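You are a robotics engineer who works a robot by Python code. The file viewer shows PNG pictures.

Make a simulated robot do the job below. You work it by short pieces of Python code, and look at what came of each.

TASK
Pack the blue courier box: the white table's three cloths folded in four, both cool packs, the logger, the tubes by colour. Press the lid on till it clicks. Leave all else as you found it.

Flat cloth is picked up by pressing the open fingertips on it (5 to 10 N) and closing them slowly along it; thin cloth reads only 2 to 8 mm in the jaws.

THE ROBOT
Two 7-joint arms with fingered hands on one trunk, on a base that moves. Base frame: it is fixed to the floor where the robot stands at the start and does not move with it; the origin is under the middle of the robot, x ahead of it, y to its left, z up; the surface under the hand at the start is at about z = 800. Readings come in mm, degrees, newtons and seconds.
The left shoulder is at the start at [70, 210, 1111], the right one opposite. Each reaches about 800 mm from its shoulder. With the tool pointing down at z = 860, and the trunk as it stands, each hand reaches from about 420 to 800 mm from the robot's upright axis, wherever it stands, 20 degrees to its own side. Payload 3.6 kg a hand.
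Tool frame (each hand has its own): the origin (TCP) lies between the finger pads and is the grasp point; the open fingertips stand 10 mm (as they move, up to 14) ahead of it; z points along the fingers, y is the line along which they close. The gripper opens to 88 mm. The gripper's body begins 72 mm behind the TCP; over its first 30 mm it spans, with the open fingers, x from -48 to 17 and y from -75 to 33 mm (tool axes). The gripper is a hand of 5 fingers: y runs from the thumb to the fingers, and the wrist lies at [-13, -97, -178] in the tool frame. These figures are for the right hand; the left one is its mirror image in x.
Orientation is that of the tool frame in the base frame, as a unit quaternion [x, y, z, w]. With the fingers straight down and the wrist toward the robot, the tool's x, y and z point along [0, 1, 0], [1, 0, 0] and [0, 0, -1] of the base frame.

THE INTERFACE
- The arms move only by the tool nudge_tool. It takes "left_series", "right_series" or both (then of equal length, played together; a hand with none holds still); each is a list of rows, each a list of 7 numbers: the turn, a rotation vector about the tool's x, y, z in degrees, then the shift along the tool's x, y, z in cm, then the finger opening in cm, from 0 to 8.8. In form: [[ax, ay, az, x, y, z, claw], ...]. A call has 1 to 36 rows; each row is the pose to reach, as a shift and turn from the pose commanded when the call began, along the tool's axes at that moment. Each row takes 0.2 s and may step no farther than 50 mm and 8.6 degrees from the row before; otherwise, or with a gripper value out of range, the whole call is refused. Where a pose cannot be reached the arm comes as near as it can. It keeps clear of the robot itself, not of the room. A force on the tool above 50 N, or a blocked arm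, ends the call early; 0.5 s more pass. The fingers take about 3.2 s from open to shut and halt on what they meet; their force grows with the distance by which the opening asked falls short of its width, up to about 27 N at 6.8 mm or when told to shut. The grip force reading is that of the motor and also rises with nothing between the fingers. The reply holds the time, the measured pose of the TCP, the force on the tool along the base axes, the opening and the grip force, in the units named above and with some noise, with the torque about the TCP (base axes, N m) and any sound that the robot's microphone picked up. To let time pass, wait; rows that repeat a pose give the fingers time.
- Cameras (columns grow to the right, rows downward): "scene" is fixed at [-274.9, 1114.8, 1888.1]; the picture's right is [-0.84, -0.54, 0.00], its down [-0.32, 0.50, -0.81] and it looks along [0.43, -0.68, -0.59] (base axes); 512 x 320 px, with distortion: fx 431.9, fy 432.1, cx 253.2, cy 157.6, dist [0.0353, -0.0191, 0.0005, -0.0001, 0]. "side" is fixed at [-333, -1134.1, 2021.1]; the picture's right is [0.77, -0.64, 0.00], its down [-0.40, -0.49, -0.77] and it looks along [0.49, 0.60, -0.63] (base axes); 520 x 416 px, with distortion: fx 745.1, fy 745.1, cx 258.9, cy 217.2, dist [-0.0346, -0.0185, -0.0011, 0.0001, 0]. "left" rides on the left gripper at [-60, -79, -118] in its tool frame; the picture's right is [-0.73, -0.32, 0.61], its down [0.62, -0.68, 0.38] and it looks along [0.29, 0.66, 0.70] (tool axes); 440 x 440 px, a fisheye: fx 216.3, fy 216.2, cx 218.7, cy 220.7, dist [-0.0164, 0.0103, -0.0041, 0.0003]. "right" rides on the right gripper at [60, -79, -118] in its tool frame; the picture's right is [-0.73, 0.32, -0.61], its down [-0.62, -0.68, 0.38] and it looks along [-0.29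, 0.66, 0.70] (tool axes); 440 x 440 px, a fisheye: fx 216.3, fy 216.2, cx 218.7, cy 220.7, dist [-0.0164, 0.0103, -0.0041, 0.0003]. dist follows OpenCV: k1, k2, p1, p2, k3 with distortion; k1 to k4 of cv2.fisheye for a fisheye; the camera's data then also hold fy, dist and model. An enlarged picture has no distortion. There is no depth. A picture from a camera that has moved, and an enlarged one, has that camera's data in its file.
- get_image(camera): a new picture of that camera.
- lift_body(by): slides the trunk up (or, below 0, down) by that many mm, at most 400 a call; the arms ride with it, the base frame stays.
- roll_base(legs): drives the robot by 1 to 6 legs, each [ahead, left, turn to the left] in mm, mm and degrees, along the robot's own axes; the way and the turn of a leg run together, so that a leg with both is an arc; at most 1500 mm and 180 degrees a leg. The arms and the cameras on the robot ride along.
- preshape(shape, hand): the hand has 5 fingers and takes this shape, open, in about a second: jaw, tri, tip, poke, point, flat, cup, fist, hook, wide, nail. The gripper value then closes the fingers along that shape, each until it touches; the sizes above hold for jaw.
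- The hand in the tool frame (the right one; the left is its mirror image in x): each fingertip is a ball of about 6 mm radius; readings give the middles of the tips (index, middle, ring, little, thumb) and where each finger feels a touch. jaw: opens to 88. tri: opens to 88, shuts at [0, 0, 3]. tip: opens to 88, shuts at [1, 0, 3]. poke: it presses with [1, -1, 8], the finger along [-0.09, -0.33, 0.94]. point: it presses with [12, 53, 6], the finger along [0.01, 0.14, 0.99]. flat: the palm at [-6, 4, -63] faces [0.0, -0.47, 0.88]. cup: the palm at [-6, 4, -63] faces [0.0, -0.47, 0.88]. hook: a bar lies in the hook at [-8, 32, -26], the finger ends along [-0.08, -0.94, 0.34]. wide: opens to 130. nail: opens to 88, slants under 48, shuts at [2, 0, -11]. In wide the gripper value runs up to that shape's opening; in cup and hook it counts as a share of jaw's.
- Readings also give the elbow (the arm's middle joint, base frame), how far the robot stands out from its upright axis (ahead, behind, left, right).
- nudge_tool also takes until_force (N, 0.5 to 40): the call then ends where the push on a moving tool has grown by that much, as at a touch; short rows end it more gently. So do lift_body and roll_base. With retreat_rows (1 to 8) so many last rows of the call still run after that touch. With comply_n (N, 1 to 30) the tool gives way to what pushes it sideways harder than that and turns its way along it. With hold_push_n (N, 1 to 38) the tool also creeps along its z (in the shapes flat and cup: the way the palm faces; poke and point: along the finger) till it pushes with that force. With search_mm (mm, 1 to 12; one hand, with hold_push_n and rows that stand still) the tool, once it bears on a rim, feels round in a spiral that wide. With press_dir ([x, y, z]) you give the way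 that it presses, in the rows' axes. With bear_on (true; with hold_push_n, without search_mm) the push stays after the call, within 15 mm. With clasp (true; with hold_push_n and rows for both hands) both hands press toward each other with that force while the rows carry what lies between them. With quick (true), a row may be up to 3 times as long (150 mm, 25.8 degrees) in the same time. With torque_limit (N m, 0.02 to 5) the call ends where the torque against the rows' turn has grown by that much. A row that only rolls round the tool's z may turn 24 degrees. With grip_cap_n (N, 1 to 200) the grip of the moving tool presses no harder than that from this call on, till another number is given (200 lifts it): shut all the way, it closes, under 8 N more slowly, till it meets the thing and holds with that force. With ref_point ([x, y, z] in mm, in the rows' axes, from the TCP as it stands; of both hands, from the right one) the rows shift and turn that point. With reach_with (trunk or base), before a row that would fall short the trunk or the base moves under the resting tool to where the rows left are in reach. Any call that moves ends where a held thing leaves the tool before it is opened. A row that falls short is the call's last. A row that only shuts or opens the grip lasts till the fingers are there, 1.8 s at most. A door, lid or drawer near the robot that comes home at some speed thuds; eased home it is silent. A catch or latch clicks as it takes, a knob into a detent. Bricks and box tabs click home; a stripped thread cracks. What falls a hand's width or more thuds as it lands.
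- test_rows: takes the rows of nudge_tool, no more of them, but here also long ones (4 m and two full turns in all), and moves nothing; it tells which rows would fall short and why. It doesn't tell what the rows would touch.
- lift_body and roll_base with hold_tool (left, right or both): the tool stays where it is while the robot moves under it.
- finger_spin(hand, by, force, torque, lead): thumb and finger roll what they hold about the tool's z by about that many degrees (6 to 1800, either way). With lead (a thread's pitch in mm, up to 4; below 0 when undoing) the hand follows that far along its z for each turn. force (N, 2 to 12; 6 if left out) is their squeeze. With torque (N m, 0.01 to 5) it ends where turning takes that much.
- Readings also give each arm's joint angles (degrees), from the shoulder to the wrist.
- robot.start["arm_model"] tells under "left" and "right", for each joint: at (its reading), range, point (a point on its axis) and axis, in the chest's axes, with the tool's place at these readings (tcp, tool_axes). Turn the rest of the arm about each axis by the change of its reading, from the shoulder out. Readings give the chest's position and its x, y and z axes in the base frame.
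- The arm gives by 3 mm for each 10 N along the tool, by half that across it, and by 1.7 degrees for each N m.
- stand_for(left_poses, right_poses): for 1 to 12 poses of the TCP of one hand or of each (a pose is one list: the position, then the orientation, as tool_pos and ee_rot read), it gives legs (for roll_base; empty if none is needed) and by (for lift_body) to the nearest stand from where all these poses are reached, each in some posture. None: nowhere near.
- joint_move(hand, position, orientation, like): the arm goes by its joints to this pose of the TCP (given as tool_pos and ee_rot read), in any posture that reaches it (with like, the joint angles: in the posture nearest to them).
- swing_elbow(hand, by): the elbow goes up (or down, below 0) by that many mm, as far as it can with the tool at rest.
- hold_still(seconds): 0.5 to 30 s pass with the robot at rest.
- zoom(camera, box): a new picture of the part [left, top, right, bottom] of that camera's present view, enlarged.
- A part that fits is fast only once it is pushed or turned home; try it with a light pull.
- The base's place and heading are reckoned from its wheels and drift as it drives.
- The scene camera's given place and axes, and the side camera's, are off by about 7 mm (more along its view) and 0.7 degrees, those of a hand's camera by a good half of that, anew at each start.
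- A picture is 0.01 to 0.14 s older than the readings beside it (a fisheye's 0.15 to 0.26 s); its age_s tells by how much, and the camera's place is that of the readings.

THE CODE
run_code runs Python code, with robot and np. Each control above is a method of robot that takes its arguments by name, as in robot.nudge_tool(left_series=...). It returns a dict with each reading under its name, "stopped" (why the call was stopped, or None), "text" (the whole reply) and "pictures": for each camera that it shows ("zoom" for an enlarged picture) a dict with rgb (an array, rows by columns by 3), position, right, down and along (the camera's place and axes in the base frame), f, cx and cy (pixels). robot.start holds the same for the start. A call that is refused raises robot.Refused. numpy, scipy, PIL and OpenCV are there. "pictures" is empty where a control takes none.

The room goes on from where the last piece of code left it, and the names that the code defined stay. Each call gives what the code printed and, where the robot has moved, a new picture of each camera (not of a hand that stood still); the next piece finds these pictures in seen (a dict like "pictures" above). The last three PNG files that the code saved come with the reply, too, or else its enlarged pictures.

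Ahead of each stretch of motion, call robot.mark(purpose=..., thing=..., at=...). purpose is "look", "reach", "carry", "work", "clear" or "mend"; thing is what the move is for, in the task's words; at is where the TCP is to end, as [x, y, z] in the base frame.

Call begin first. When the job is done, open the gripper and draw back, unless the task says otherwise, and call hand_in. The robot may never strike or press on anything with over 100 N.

Request:
begin()

```text
The code runs in /workdir/runs/start0.
time: 0.0
left_tool_pos: [528.9, 213.4, 1078.9]
left_ee_rot: [0.706, 0.708, 0.001, -0.002]
left_contact_force: [0.0, 0.0, 0.0]
left_wrist_torque: [0.0, 0.0, 0.0]
left_gripper_width: 87.8
left_grip_force: 0.1
left_shape: jaw
left_fingertips: [[-5.5, 49.2, 2.8], [9.0, 50.1, 2.5], [23.1, 50.2, 0.2], [36.6, 47.9, -16.1], [-0.2, -50.7, 0.9]]
left_joint angles: [-29.5, 136.5, 39.7, 110.7, 95.8, -53.4, 57.6]
left_elbow: [205.0, 408.0, 1304.0]
right_tool_pos: [559.9, -170.0, 1036.2]
right_ee_rot: [0.708, 0.706, 0.0, 0.0]
right_contact_force: [0.0, 0.0, 0.0]
right_wrist_torque: [0.0, 0.0, 0.0]
right_gripper_width: 87.8
right_grip_force: 0.0
right_shape: jaw
right_fingertips: [[5.5, 48.9, 2.2], [-9.4, 49.6, 3.6], [-23.0, 49.8, -0.2], [-36.5, 48.1, -16.2], [-0.3, -49.4, 0.4]]
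right_joint angles: [-51.3, 137.1, 59.2, 106.5, 82.0, -61.3, 65.4]
right_elbow: [268.0, -401.0, 1250.0]
trunk travel left (down, up): [-646.0, 294.0]
robot x, y, heading: [-1.0, 2.8, -0.2]
stands out: [620.0, 270.0, 490.0, 480.0]
chest position: [3.0, 0.1, 1110.6]
chest axes: [[1.0, 0.0, -0.0027], [0.0, 1.0, -0.0001], [0.0027, 0.0001, 1.0]]
at 0 s; pictures: scene, right, left, side
```

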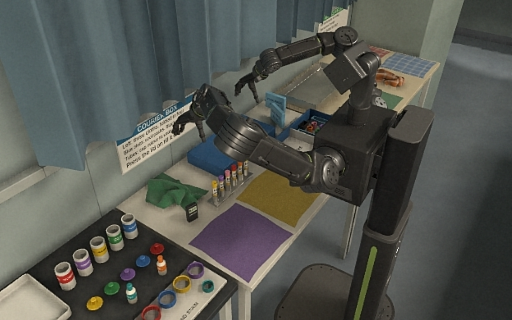

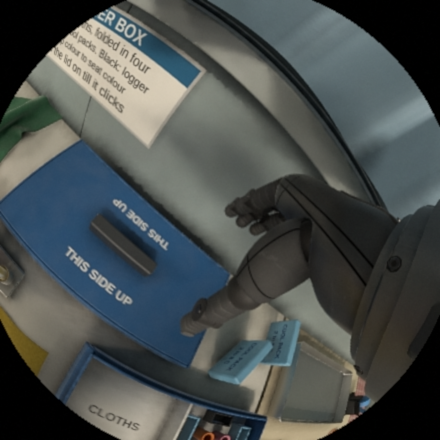

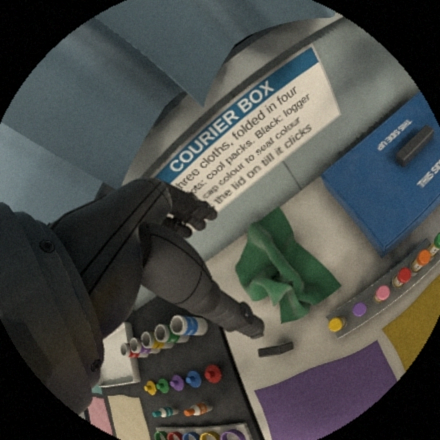

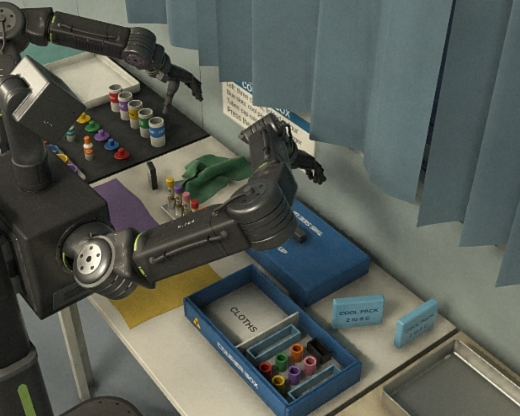

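```python
from PIL import Image
import cv2
print(robot.start.keys())
print(robot.start['arm_model'])
def save(p,name,scale=1):
    im=Image.fromarray(p['rgb'])
    if scale!=1: im=im.resize((int(im.width*scale),int(im.height*scale)),Image.LANCZOS)
    im.save(name)
z1=robot.zoom(camera='side',box=[170,250,380,416])
print({k:(v if k!='rgb' else v.shape) for k,v in z1['pictures']['zoom'].items()})
z2=robot.zoom(camera='scene',box=[110,80,250,185])
z3=robot.zoom(camera='scene',box=[130,130,340,290])
print({k:(v if k!='rgb' else v.shape) for k,v in robot.start['pictures']['left'].items()})
```

```text
dict_keys(['stopped', 'text', 'time', 'left_tool_pos', 'left_ee_rot', 'left_contact_force', 'left_wrist_torque', 'left_gripper_width', 'left_grip_force', 'left_shape', 'left_fingertips', 'left_joint angles', 'left_elbow', 'right_tool_pos', 'right_ee_rot', 'right_contact_force', 'right_wrist_torque', 'right_gripper_width', 'right_grip_force', 'right_shape', 'right_fingertips', 'right_joint angles', 'right_elbow', 'trunk travel left (down, up)', 'robot x, y, heading', 'stands out', 'chest position', 'chest axes', 'pictures', 'arm_model'])
{'left': {'at': [-29.46, 136.47, 39.7, 110.65, 95.82, -53.42, 57.58], 'range': [[-66.0, 170.0], [-23.0, 147.0], [-147.0, 147.0], [2.0, 144.0], [-164.0, 164.0], [-81.0, 81.0], [-172.0, 172.0]], 'point': [[67.0, 142.3, 0.3], [67.0, 210.2, 0.4], [99.6, 273.6, 58.5], [201.6, 408.0, 194.5], [286.0, 359.0, 191.7], [425.4, 225.0, 148.8], [458.7, 225.2, 105.0]], 'axis': [[0.0, -1.0, -0.0001], [0.8721, 0.0, -0.4894], [-0.3548, -0.6887, -0.6323], [0.2977, 0.5578, -0.7747], [-0.7042, 0.6763, 0.2163], [-0.6715, -0.5353, -0.5125], [-0.605, -0.0034, 0.7962]], 'slides': [False, False, False, False, False, False, False], 'tcp': [523.0, 213.2, -28.7], 'tool_axes':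 [[-0.0013, 1.0, 0.0033], [1.0, 0.0013, 0.004], [0.004, 0.0033, -1.0]]}, 'right': {'at': [-51.3, 137.08, 59.22, 106.51, 82.03, -61.29, 65.45], 'range': [[-66.0, 170.0], [-23.0, 147.0], [-147.0, 147.0], [2.0, 144.0], [-164.0, 164.0], [-81.0, 81.0], [-172.0, 172.0]], 'point': [[67.0, -142.5, 0.3], [67.0, -210.4, 0.3], [119.5, -273.1, 42.6], [264.5, -401.0, 140.3], [341.2, -340.5, 137.9], [456.5, -182.7, 106.1], [489.8, -182.8, 62.3]], 'axis': [[0.0, -1.0, -0.0001], [-0.6274, -0.0001, 0.7787], [0.5703, -0.681, 0.4594], [-0.2677, 0.3747, 0.8877], [0.5825, 0.7968, -0.1607], [0.723, -0.4175, 0.5504], [0.6056, -0.0004, -0.7958]], 'slides': [False, False, False, False, False, False, False], 'tcp': [554.3, -170.2, -71.3], 'tool_axes': [[0.002, 1.0, 0.001], [1.0, -0.002, 0.0048], [0.0048, 0.001, -1.0]]}}
{'position': array([ -333. , -1134.1,  2021.1]), 'right': array([ 0.7724, -0.6351,  0.    ]), 'down': array([-0.4016, -0.4884, -0.7747]), 'along': array([ 0.492 ,  0.5984, -0.6324]), 'f': 1837.7, 'cx': 219.9, 'cy': -78.1, 'age_s': 0.1, 'rgb': (417, 520, 3)}
{'position': array([ 451. ,  152.6, 1196.5]), 'right': array([-0.3239, -0.7244, -0.6086]), 'down': array([-0.6825,  0.6244, -0.3799]), 'along': array([ 0.6552,  0.2923, -0.6967]), 'f': 216.3, 'cx': 218.7, 'cy': 220.7, 'fy': 216.2, 'dist': array([-0.0164,  0.0103, -0.0041,  0.0003]), 'model': 'fisheye', 'age_s': 0.162, 'rgb': (440, 440, 3)}
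at 0 s; pictures: 002_zoom.png, 003_zoom.png, 004_zoom.png
```

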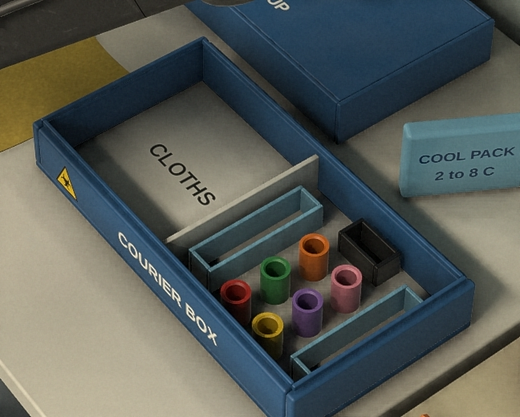

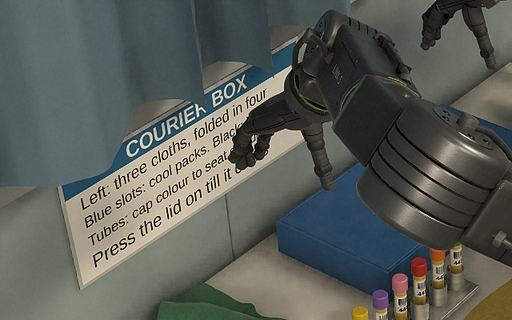

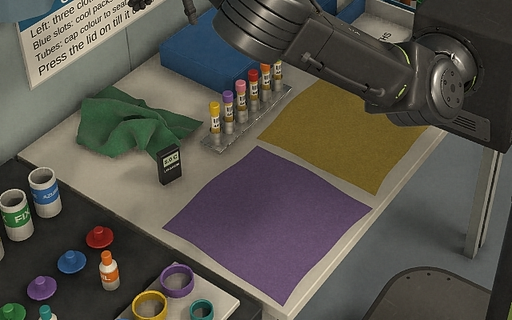

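```python
Z={}
def zoom(cam,box,name=None):
    r=robot.zoom(camera=cam,box=box); p=r['pictures']['zoom']
    if name: Z[name]=p
    return p
zoom('scene',[135,160,225,230],'a')
zoom('side',[130,140,260,240],'b')
zoom('left',[210,190,370,350],'c')
```

```text
at 0 s; pictures: 005_zoom.png, 006_zoom.png, 007_zoom.png
```

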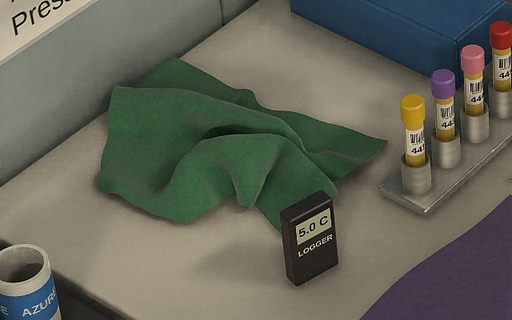

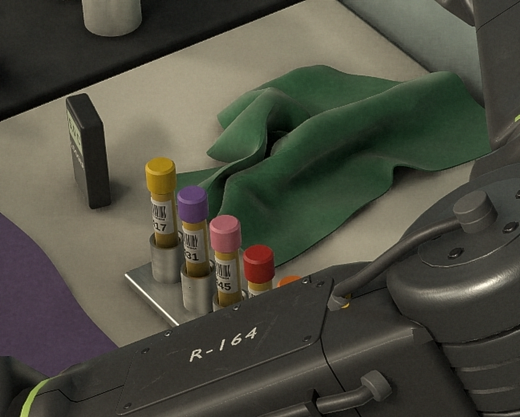

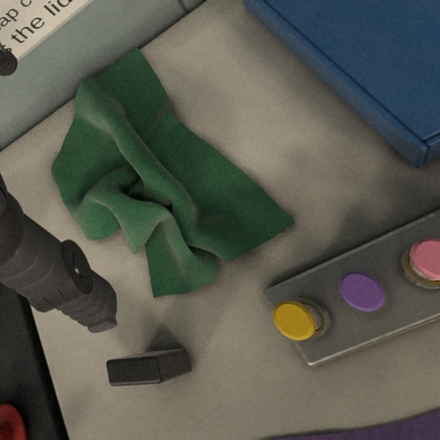

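```python
zoom('side',[310,265,460,380],'d')
zoom('side',[230,170,380,320],'e')
zoom('right',[0,120,260,380],'f')
```

```text
at 0 s; pictures: 008_zoom.png, 009_zoom.png, 010_zoom.png
```

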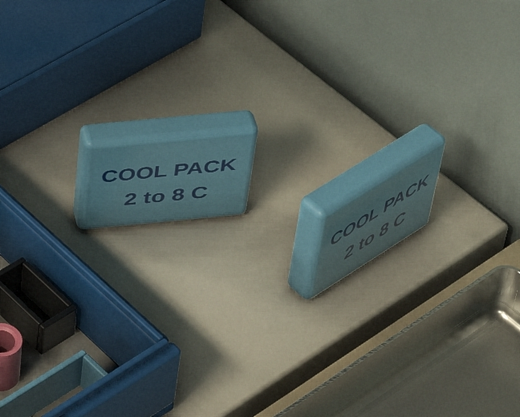

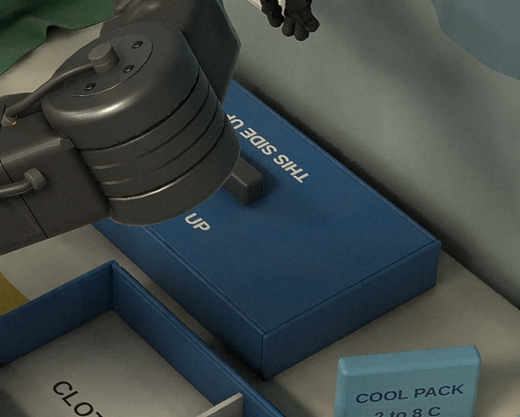

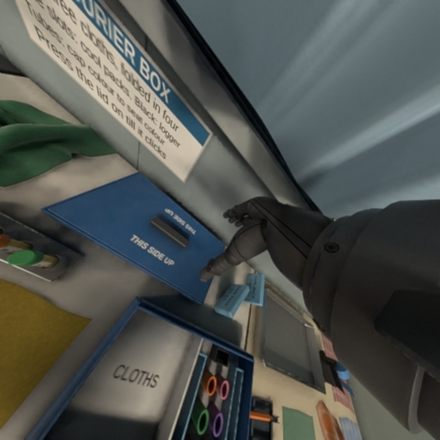

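```python
from scipy.spatial.transform import Rotation as Rot
from PIL import ImageDraw
def camR(p): return np.array([p['right'],p['down'],p['along']],float)
def proj(p,X):
    X=np.atleast_2d(np.asarray(X,float)); c=(X-p['position'])@camR(p).T
    fx=p['f']; fy=p.get('fy',fx); d=p.get('dist',None)
    if p.get('model')=='fisheye':
        r=np.hypot(c[:,0],c[:,1]); th=np.arctan2(r,c[:,2])
        td=th*(1+d[0]*th**2+d[1]*th**4+d[2]*th**6+d[3]*th**8)
        s=td/np.maximum(r,1e-9); x=c[:,0]*s; y=c[:,1]*s
    else:
        x=c[:,0]/c[:,2]; y=c[:,1]/c[:,2]
        if d is not None:
            r2=x*x+y*y; k=1+d[0]*r2+d[1]*r2**2+d[4]*r2**3
            x,y=x*k+2*d[2]*x*y+d[3]*(r2+2*x*x), y*k+d[2]*(r2+2*y*y)+2*d[3]*x*y
        bad=c[:,2]<=0; x=np.where(bad,1e5,x); y=np.where(bad,1e5,y)
    return np.stack([x*fx+p['cx'],y*fy+p['cy']],1)
def ray(p,uv):
    fx=p['f']; fy=p.get('fy',fx); d=p.get('dist',None)
    x=(uv[0]-p['cx'])/fx; y=(uv[1]-p['cy'])/fy
    if p.get('model')=='fisheye':
        td=np.hypot(x,y); th=td
        for i in range(20):
            th=td/(1+d[0]*th**2+d[1]*th**4+d[2]*th**6+d[3]*th**8)
        s=np.sin(th)/max(td,1e-9); c=np.array([x*s,y*s,np.cos(th)])
    else:
        if d is not None:
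            x,y=cv2.undistortPoints(np.array([[[x,y]]]),np.eye(3),np.array(d))[0,0]
        c=np.array([x,y,1.]); c/=np.linalg.norm(c)
    return np.array(p['position'],float), c@camR(p)
def onz(p,uv,z):
    o,d=ray(p,uv); return o+d*(z-o[2])/d[2]
def tri(*obs):
    A=np.zeros((3,3)); b=np.zeros(3); rs=[]
    for p,uv in obs:
        o,d=ray(p,uv); M=np.eye(3)-np.outer(d,d); A+=M; b+=M@o; rs.append((o,M))
    X=np.linalg.solve(A,b)
    return X.round(1),[round(float(np.linalg.norm(M@(X-o))),1) for o,M in rs]
def ortho(p,z,xr,yr,s=1.0,grid=50,name=None):
    # top view: up = +x, left = +y
    xs=np.arange(xr[1],xr[0],-1/s); ys=np.arange(yr[1],yr[0],-1/s)
    XX,YY=np.meshgrid(xs,ys,indexing='ij')
    uv=proj(p,np.stack([XX.ravel(),YY.ravel(),np.full(XX.size,z)],1)).astype(np.float32)
    img=cv2.remap(np.ascontiguousarray(p['rgb']),uv[:,0].reshape(XX.shape),uv[:,1].reshape(XX.shape),cv2.INTER_CUBIC)
    im=Image.fromarray(img)
    if grid:
        dr=ImageDraw.Draw(im,'RGBA')
        for x in np.arange(np.ceil(xr[0]/grid)*grid,xr[1],grid):
            r=(xr[1]-x)*s; dr.line([(0,r),(im.width,r)],fill=(255,255,255,60)); dr.text((2,r-11),str(int(x)),fill=(255,255,0,255))
        for y in np.arange(np.ceil(yr[0]/grid)*grid,yr[1],grid):
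            c=(yr[1]-y)*s; dr.line([(c,0),(c,im.height)],fill=(255,255,255,60)); dr.text((c+2,2),str(int(y)),fill=(255,255,0,255))
    if name: im.save(name)
    return im
S=robot.start['pictures']
np.set_printoptions(precision=1,suppress=True)
ortho(S['scene'],800,(200,850),(-650,550),0.9,name='o1.png')
ortho(S['side'],800,(200,850),(-650,550),0.9,name='o2.png')
ortho(S['left'],800,(200,850),(-650,550),0.9,name='o3.png')
```

```text
at 0 s; pictures: o1.png, o2.png, o3.png
```

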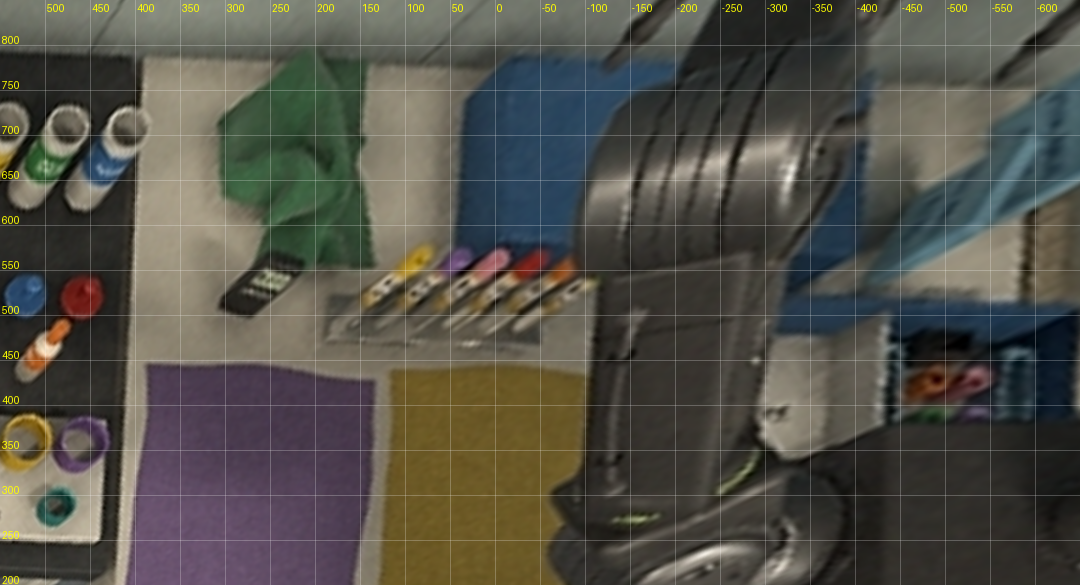

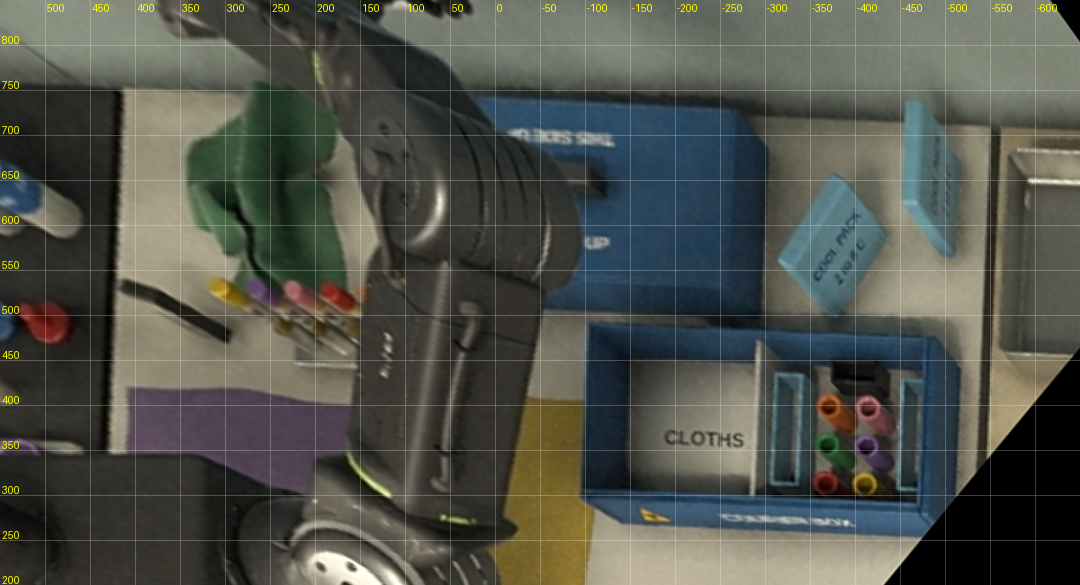

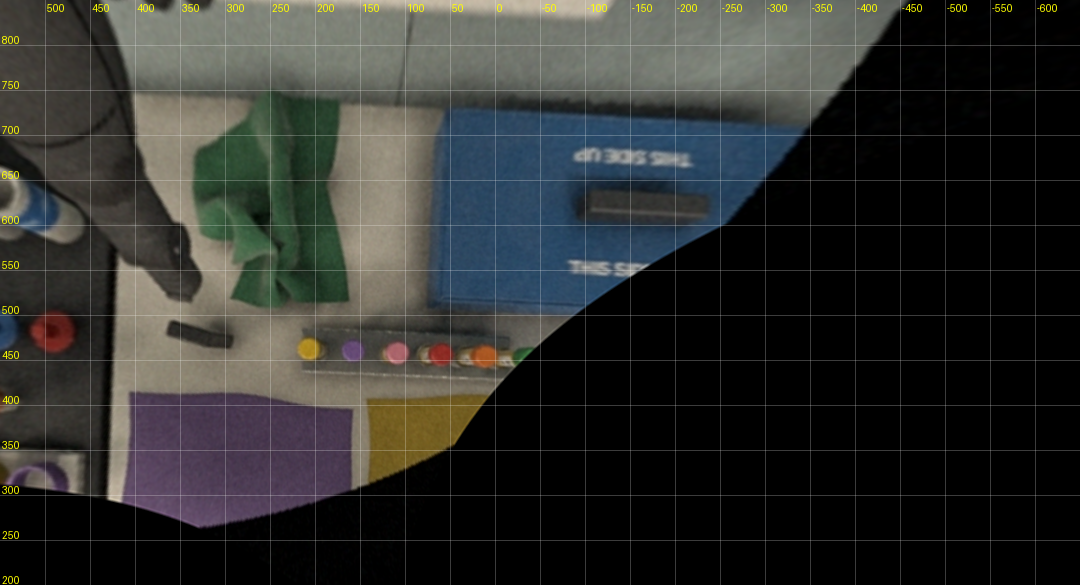

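```python
import time
t=time.time()
def zoomat(cam,X,half,base=None):
    p=base if base is not None else robot.get_image(camera=cam)['pictures'][cam]
    u,v=proj(p,X)[0]; H,W=p['rgb'].shape[:2]
    hw=half; hh=half*H/W
    l=int(np.clip(u-hw,0,W-2*hw)); t_=int(np.clip(v-hh,0,H-2*hh))
    return zoom(cam,[l,t_,int(l+2*hw),int(t_+2*hh)])
def show(p,name,scale=2,grid=0):
    im=Image.fromarray(p['rgb']).resize((int(p['rgb'].shape[1]*scale),int(p['rgb'].shape[0]*scale)),Image.BICUBIC)
    if grid:
        dr=ImageDraw.Draw(im,'RGBA')
        for x in range(0,p['rgb'].shape[1],grid):
            c=(x+.5)*scale; dr.line([(c,0),(c,im.height)],fill=(255,255,255,50)); dr.text((c+2,2),str(x),fill=(255,255,0,255))
        for y in range(0,p['rgb'].shape[0],grid):
            c=(y+.5)*scale; dr.line([(0,c),(im.width,c)],fill=(255,255,255,50)); dr.text((2,c+2),str(y),fill=(255,255,0,255))
    im.save(name)
Z['sc1']=zoom('scene',[175,135,275,225])
Z['l1']=zoom('left',[240,200,440,400])
Z['r1']=zoom('right',[0,130,150,380])
print(time.time()-t)
show(Z['sc1'],'a.png',2,50); show(Z['l1'],'b.png',2,50); show(Z['r1'],'c.png',2,50)
```

```text
1.129124641418457
at 0 s; pictures: a.png, b.png, c.png
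```

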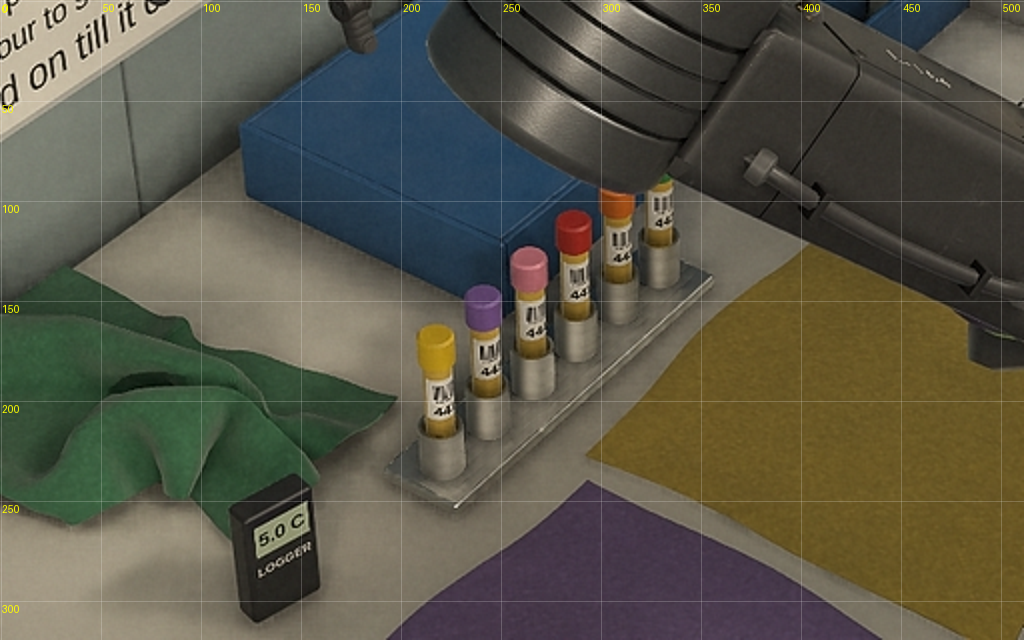

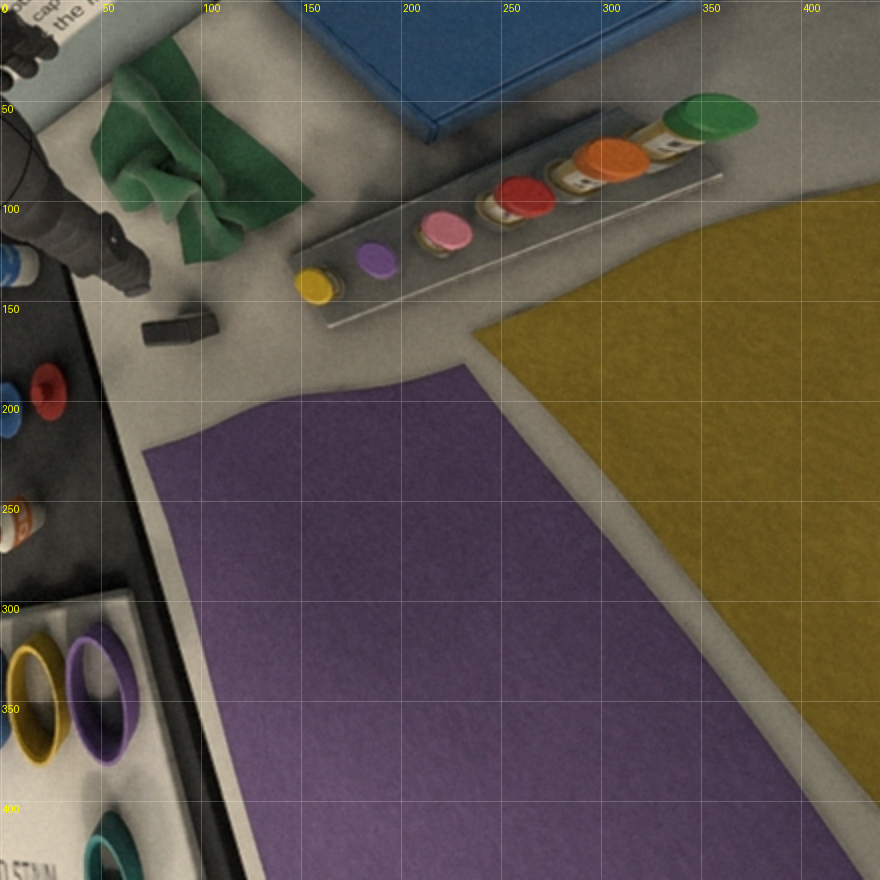

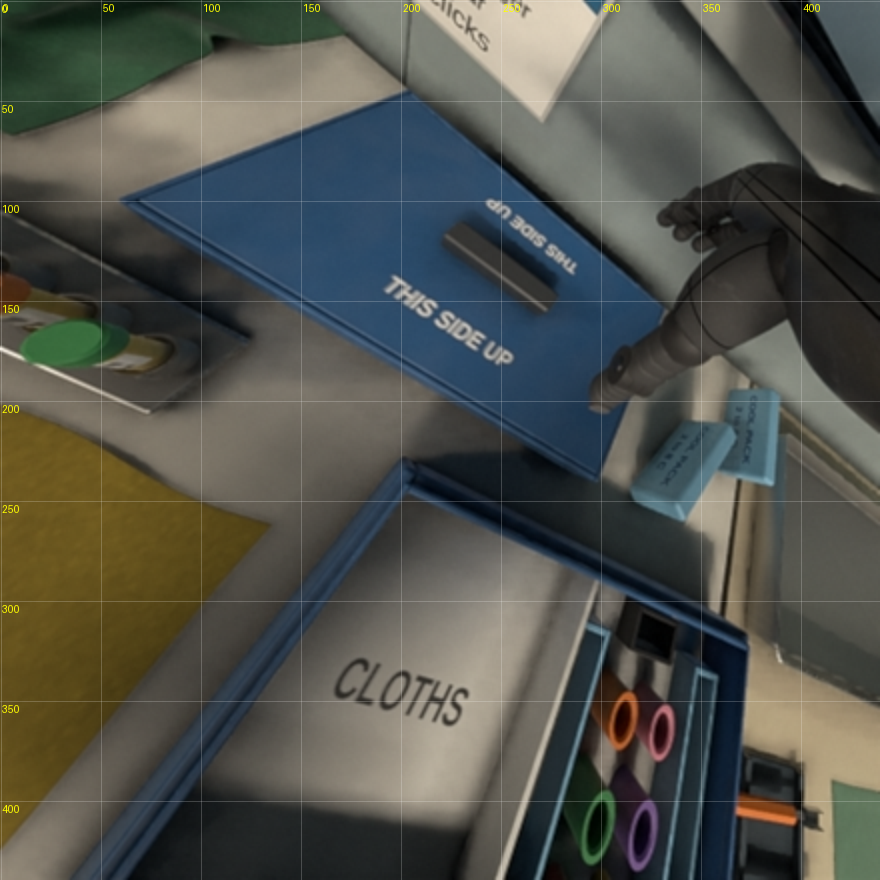

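```python
CAL={c:np.zeros(6) for c in ['scene','side','left','right']}   # rotvec(rad, cam frame), shift (mm, cam frame)
def fix(p,cam=None,cal=None):
    cam=cam or p['cam']; c=(cal or CAL)[cam]
    raw=p.get('raw',p)
    R=camR(raw); U,_,Vt=np.linalg.svd(R); R=U@Vt
    R2=Rot.from_rotvec(c[:3]).as_matrix().T@R
    q=dict(raw); q['raw']=raw; q['cam']=cam
    q['position']=np.array(raw['position'],float)+c[3:]@R; q['right'],q['down'],q['along']=R2
    return q
def grab(cam): return fix(robot.get_image(camera=cam)['pictures'][cam],cam)
def zoom(cam,box,name=None):
    p=fix(robot.zoom(camera=cam,box=[int(b) for b in box])['pictures']['zoom'],cam)
    if name: Z[name]=p
    return p
def sharp(cam,pts,base=None,pad=3,minw=40):
    base=base or grab(cam); H,W=base['rgb'].shape[:2]
    uv=proj(base,pts); l,t=uv.min(0)-pad; r,b=uv.max(0)+pad
    w=max(r-l,(b-t)*W/H,minw); h=w*H/W; cx,cy=(l+r)/2,(t+b)/2
    l,r,t,b=cx-w/2,cx+w/2,cy-h/2,cy+h/2
    l,t=max(l,0),max(t,0); r,b=min(r,W),min(b,H)
    if r-l<8 or b-t<8: return None
    return zoom(cam,[np.floor(l),np.floor(t),np.ceil(r),np.ceil(b)])
def tiles(cam,z,xr,yr,step=150):
    base=grab(cam); T=[base]
    nx=int(np.ceil((xr[1]-xr[0])/step)); ny=int(np.ceil((yr[1]-yr[0])/step))
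    xs=np.linspace(*xr,nx+1); ys=np.linspace(*yr,ny+1)
    for i in range(nx):
        for j in range(ny):
            try: p=sharp(cam,[[x,y,z] for x in xs[i:i+2] for y in ys[j:j+2]],base,pad=6)
            except robot.Refused as e: p=None
            if p is not None: T.append(p)
    return T
def drawgrid(im,xr,yr,s,grid):
    dr=ImageDraw.Draw(im,'RGBA')
    for x in np.arange(np.ceil(xr[0]/grid)*grid,xr[1],grid):
        r=(xr[1]-x)*s; dr.line([(0,r),(im.width,r)],fill=(255,255,255,50)); dr.text((2,r-11),str(int(x)),fill=(255,255,0,255))
    for y in np.arange(np.ceil(yr[0]/grid)*grid,yr[1],grid):
        c=(yr[1]-y)*s; dr.line([(c,0),(c,im.height)],fill=(255,255,255,50)); dr.text((c+2,2),str(int(y)),fill=(255,255,0,255))
def mosaic(T,z,xr,yr,s=1.5,grid=50,name=None,gain=1.0):
    xs=xr[1]-np.arange(int((xr[1]-xr[0])*s))/s; ys=yr[1]-np.arange(int((yr[1]-yr[0])*s))/s
    XX,YY=np.meshgrid(xs,ys,indexing='ij'); P=np.stack([XX.ravel(),YY.ravel(),np.full(XX.size,z)],1)
    out=np.zeros(XX.shape+(3,),np.uint8); best=np.zeros(XX.shape)
    for p in T:
        p=fix(p); uv=proj(p,P).astype(np.float32); H,W=p['rgb'].shape[:2]
        u=uv[:,0].reshape(XX.shape); v=uv[:,1].reshape(XX.shape)
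        ok=(u>=1)&(u<W-2)&(v>=1)&(v<H-2)
        sc=np.where(ok,(1 if 'dist' in p else p['f'])*1.0,0)
        m=sc>best
        if m.any():
            img=cv2.remap(np.ascontiguousarray(p['rgb']),np.clip(u,-10,1e4),np.clip(v,-10,1e4),cv2.INTER_CUBIC)
            out[m]=img[m]; best[m]=sc[m]
    if gain!=1: out=np.clip(255*(out/255.)**(1/gain),0,255).astype(np.uint8)
    im=Image.fromarray(out)
    if grid: drawgrid(im,xr,yr,s,grid)
    if name: im.save(name)
    return im
t=time.time()
T0={c:tiles(c,800,(120,780),(-580,460),180) for c in ['scene','side','left','right']}
print(time.time()-t,[len(v) for v in T0.values()])
mosaic(T0['scene'],800,(120,800),(-200,460),1.6,name='a.png',gain=1.2)
mosaic(T0['left'],800,(120,800),(-200,460),1.6,name='b.png',gain=1.2)
mosaic(T0['right'],800,(120,800),(-580,300),1.4,name='c.png',gain=1.2)
```

```text
27.160835027694702 [25, 25, 19, 19]
at 0 s; pictures: a.png, b.png, c.png
```

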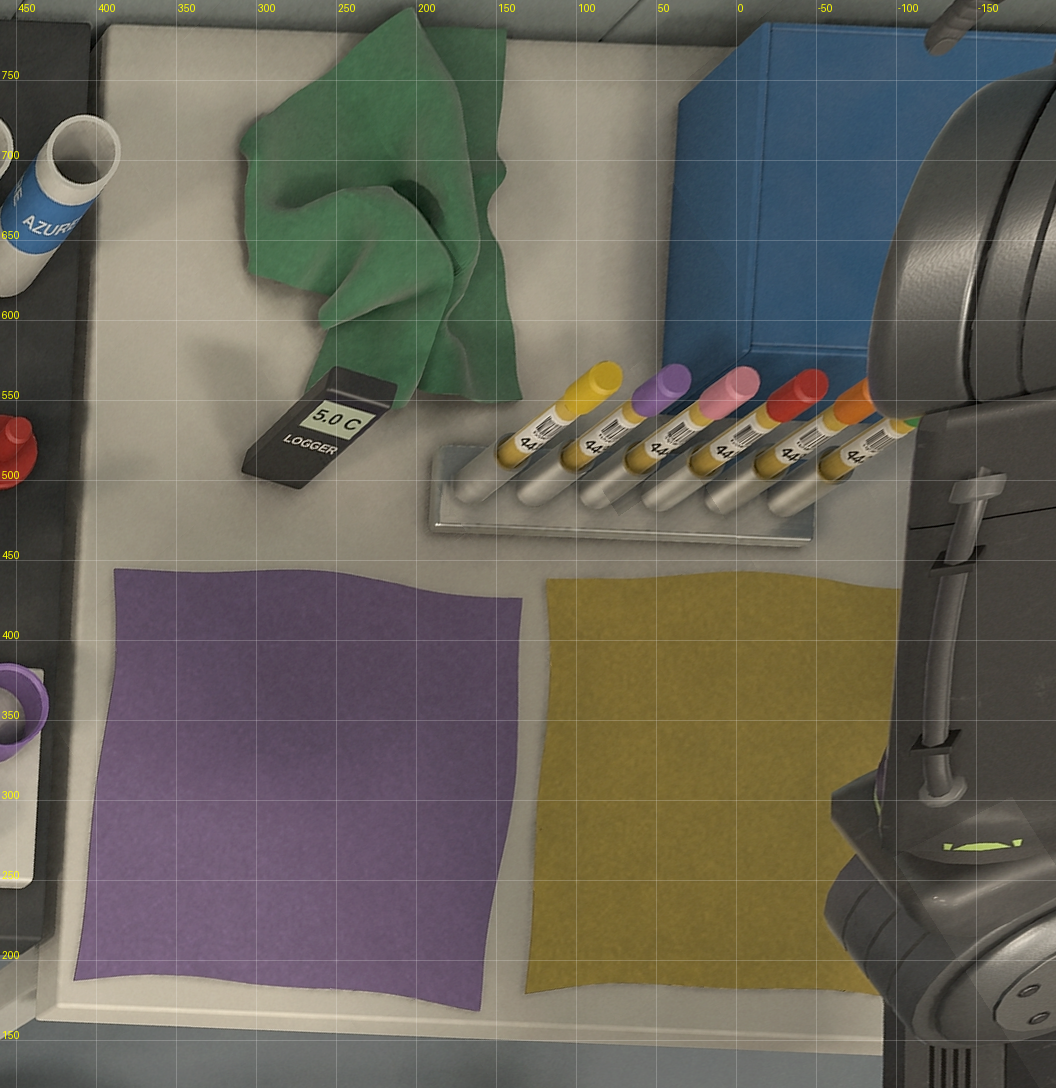

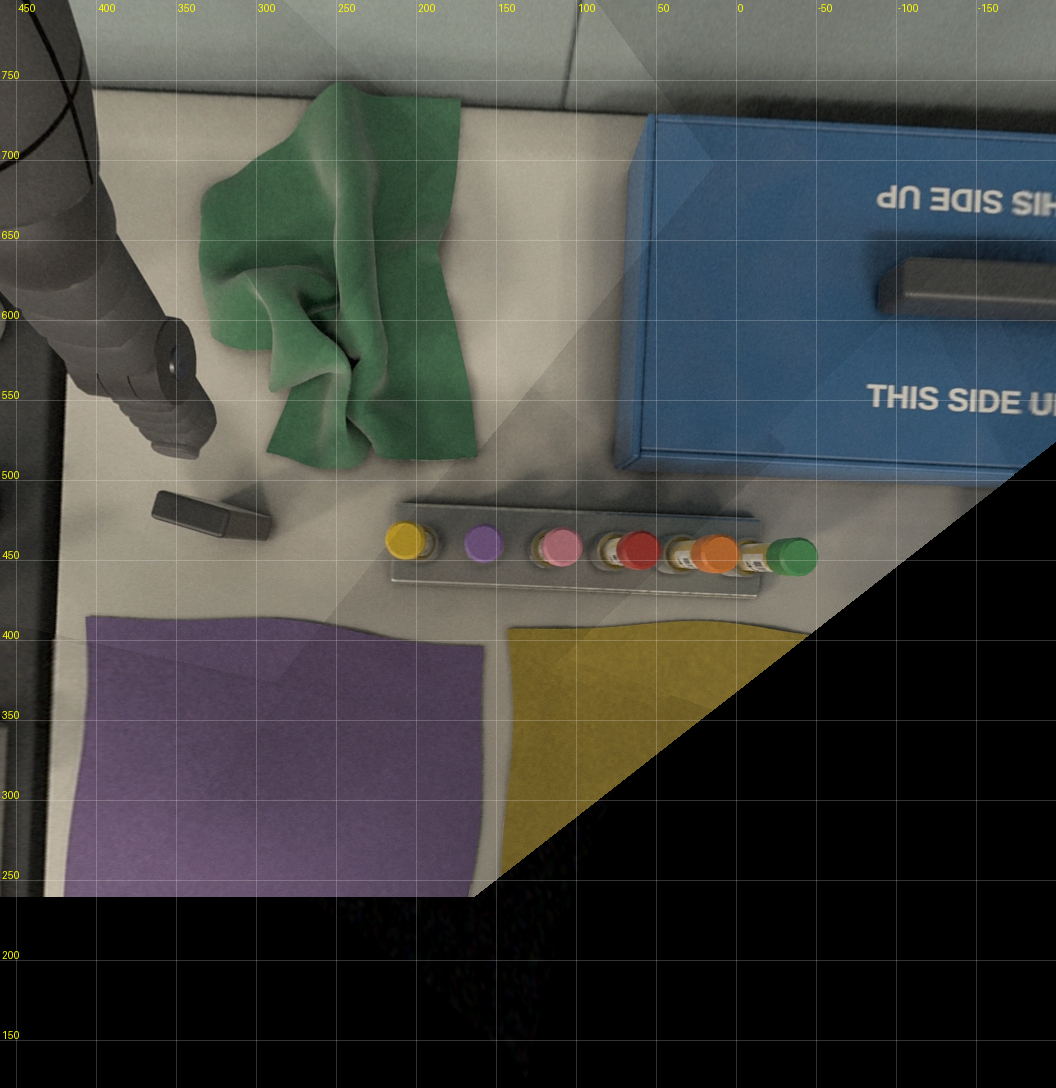

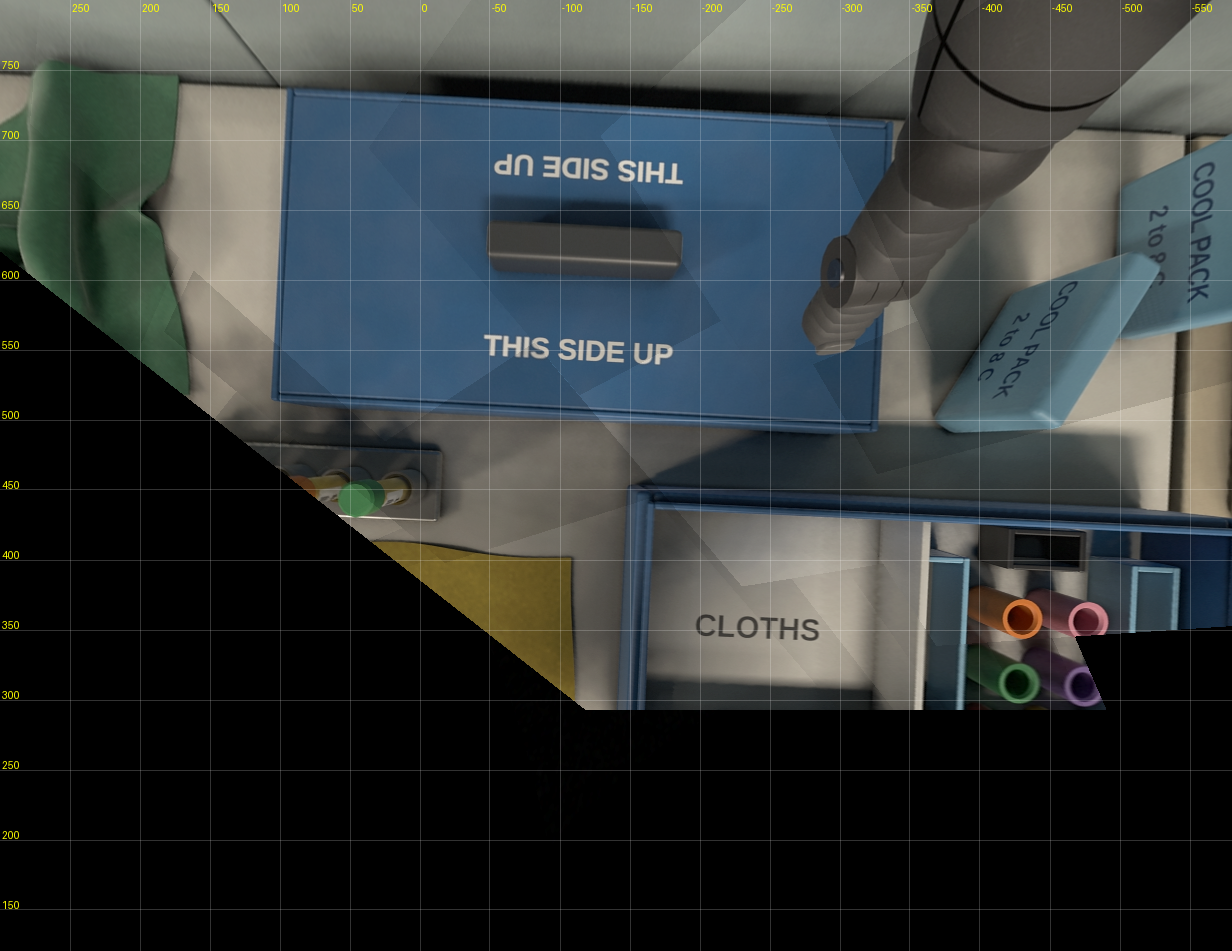

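```python
mosaic(T0['side'],800,(120,800),(-200,460),1.6,name='a.png',gain=1.2)
mosaic(T0['side'],800,(120,800),(-600,0),1.6,name='b.png',gain=1.2)
mosaic(T0['scene'],800,(120,800),(-700,-100),1.6,name='c.png',gain=1.2)
```

```text
at 0 s; pictures: a.png, b.png, c.png
```

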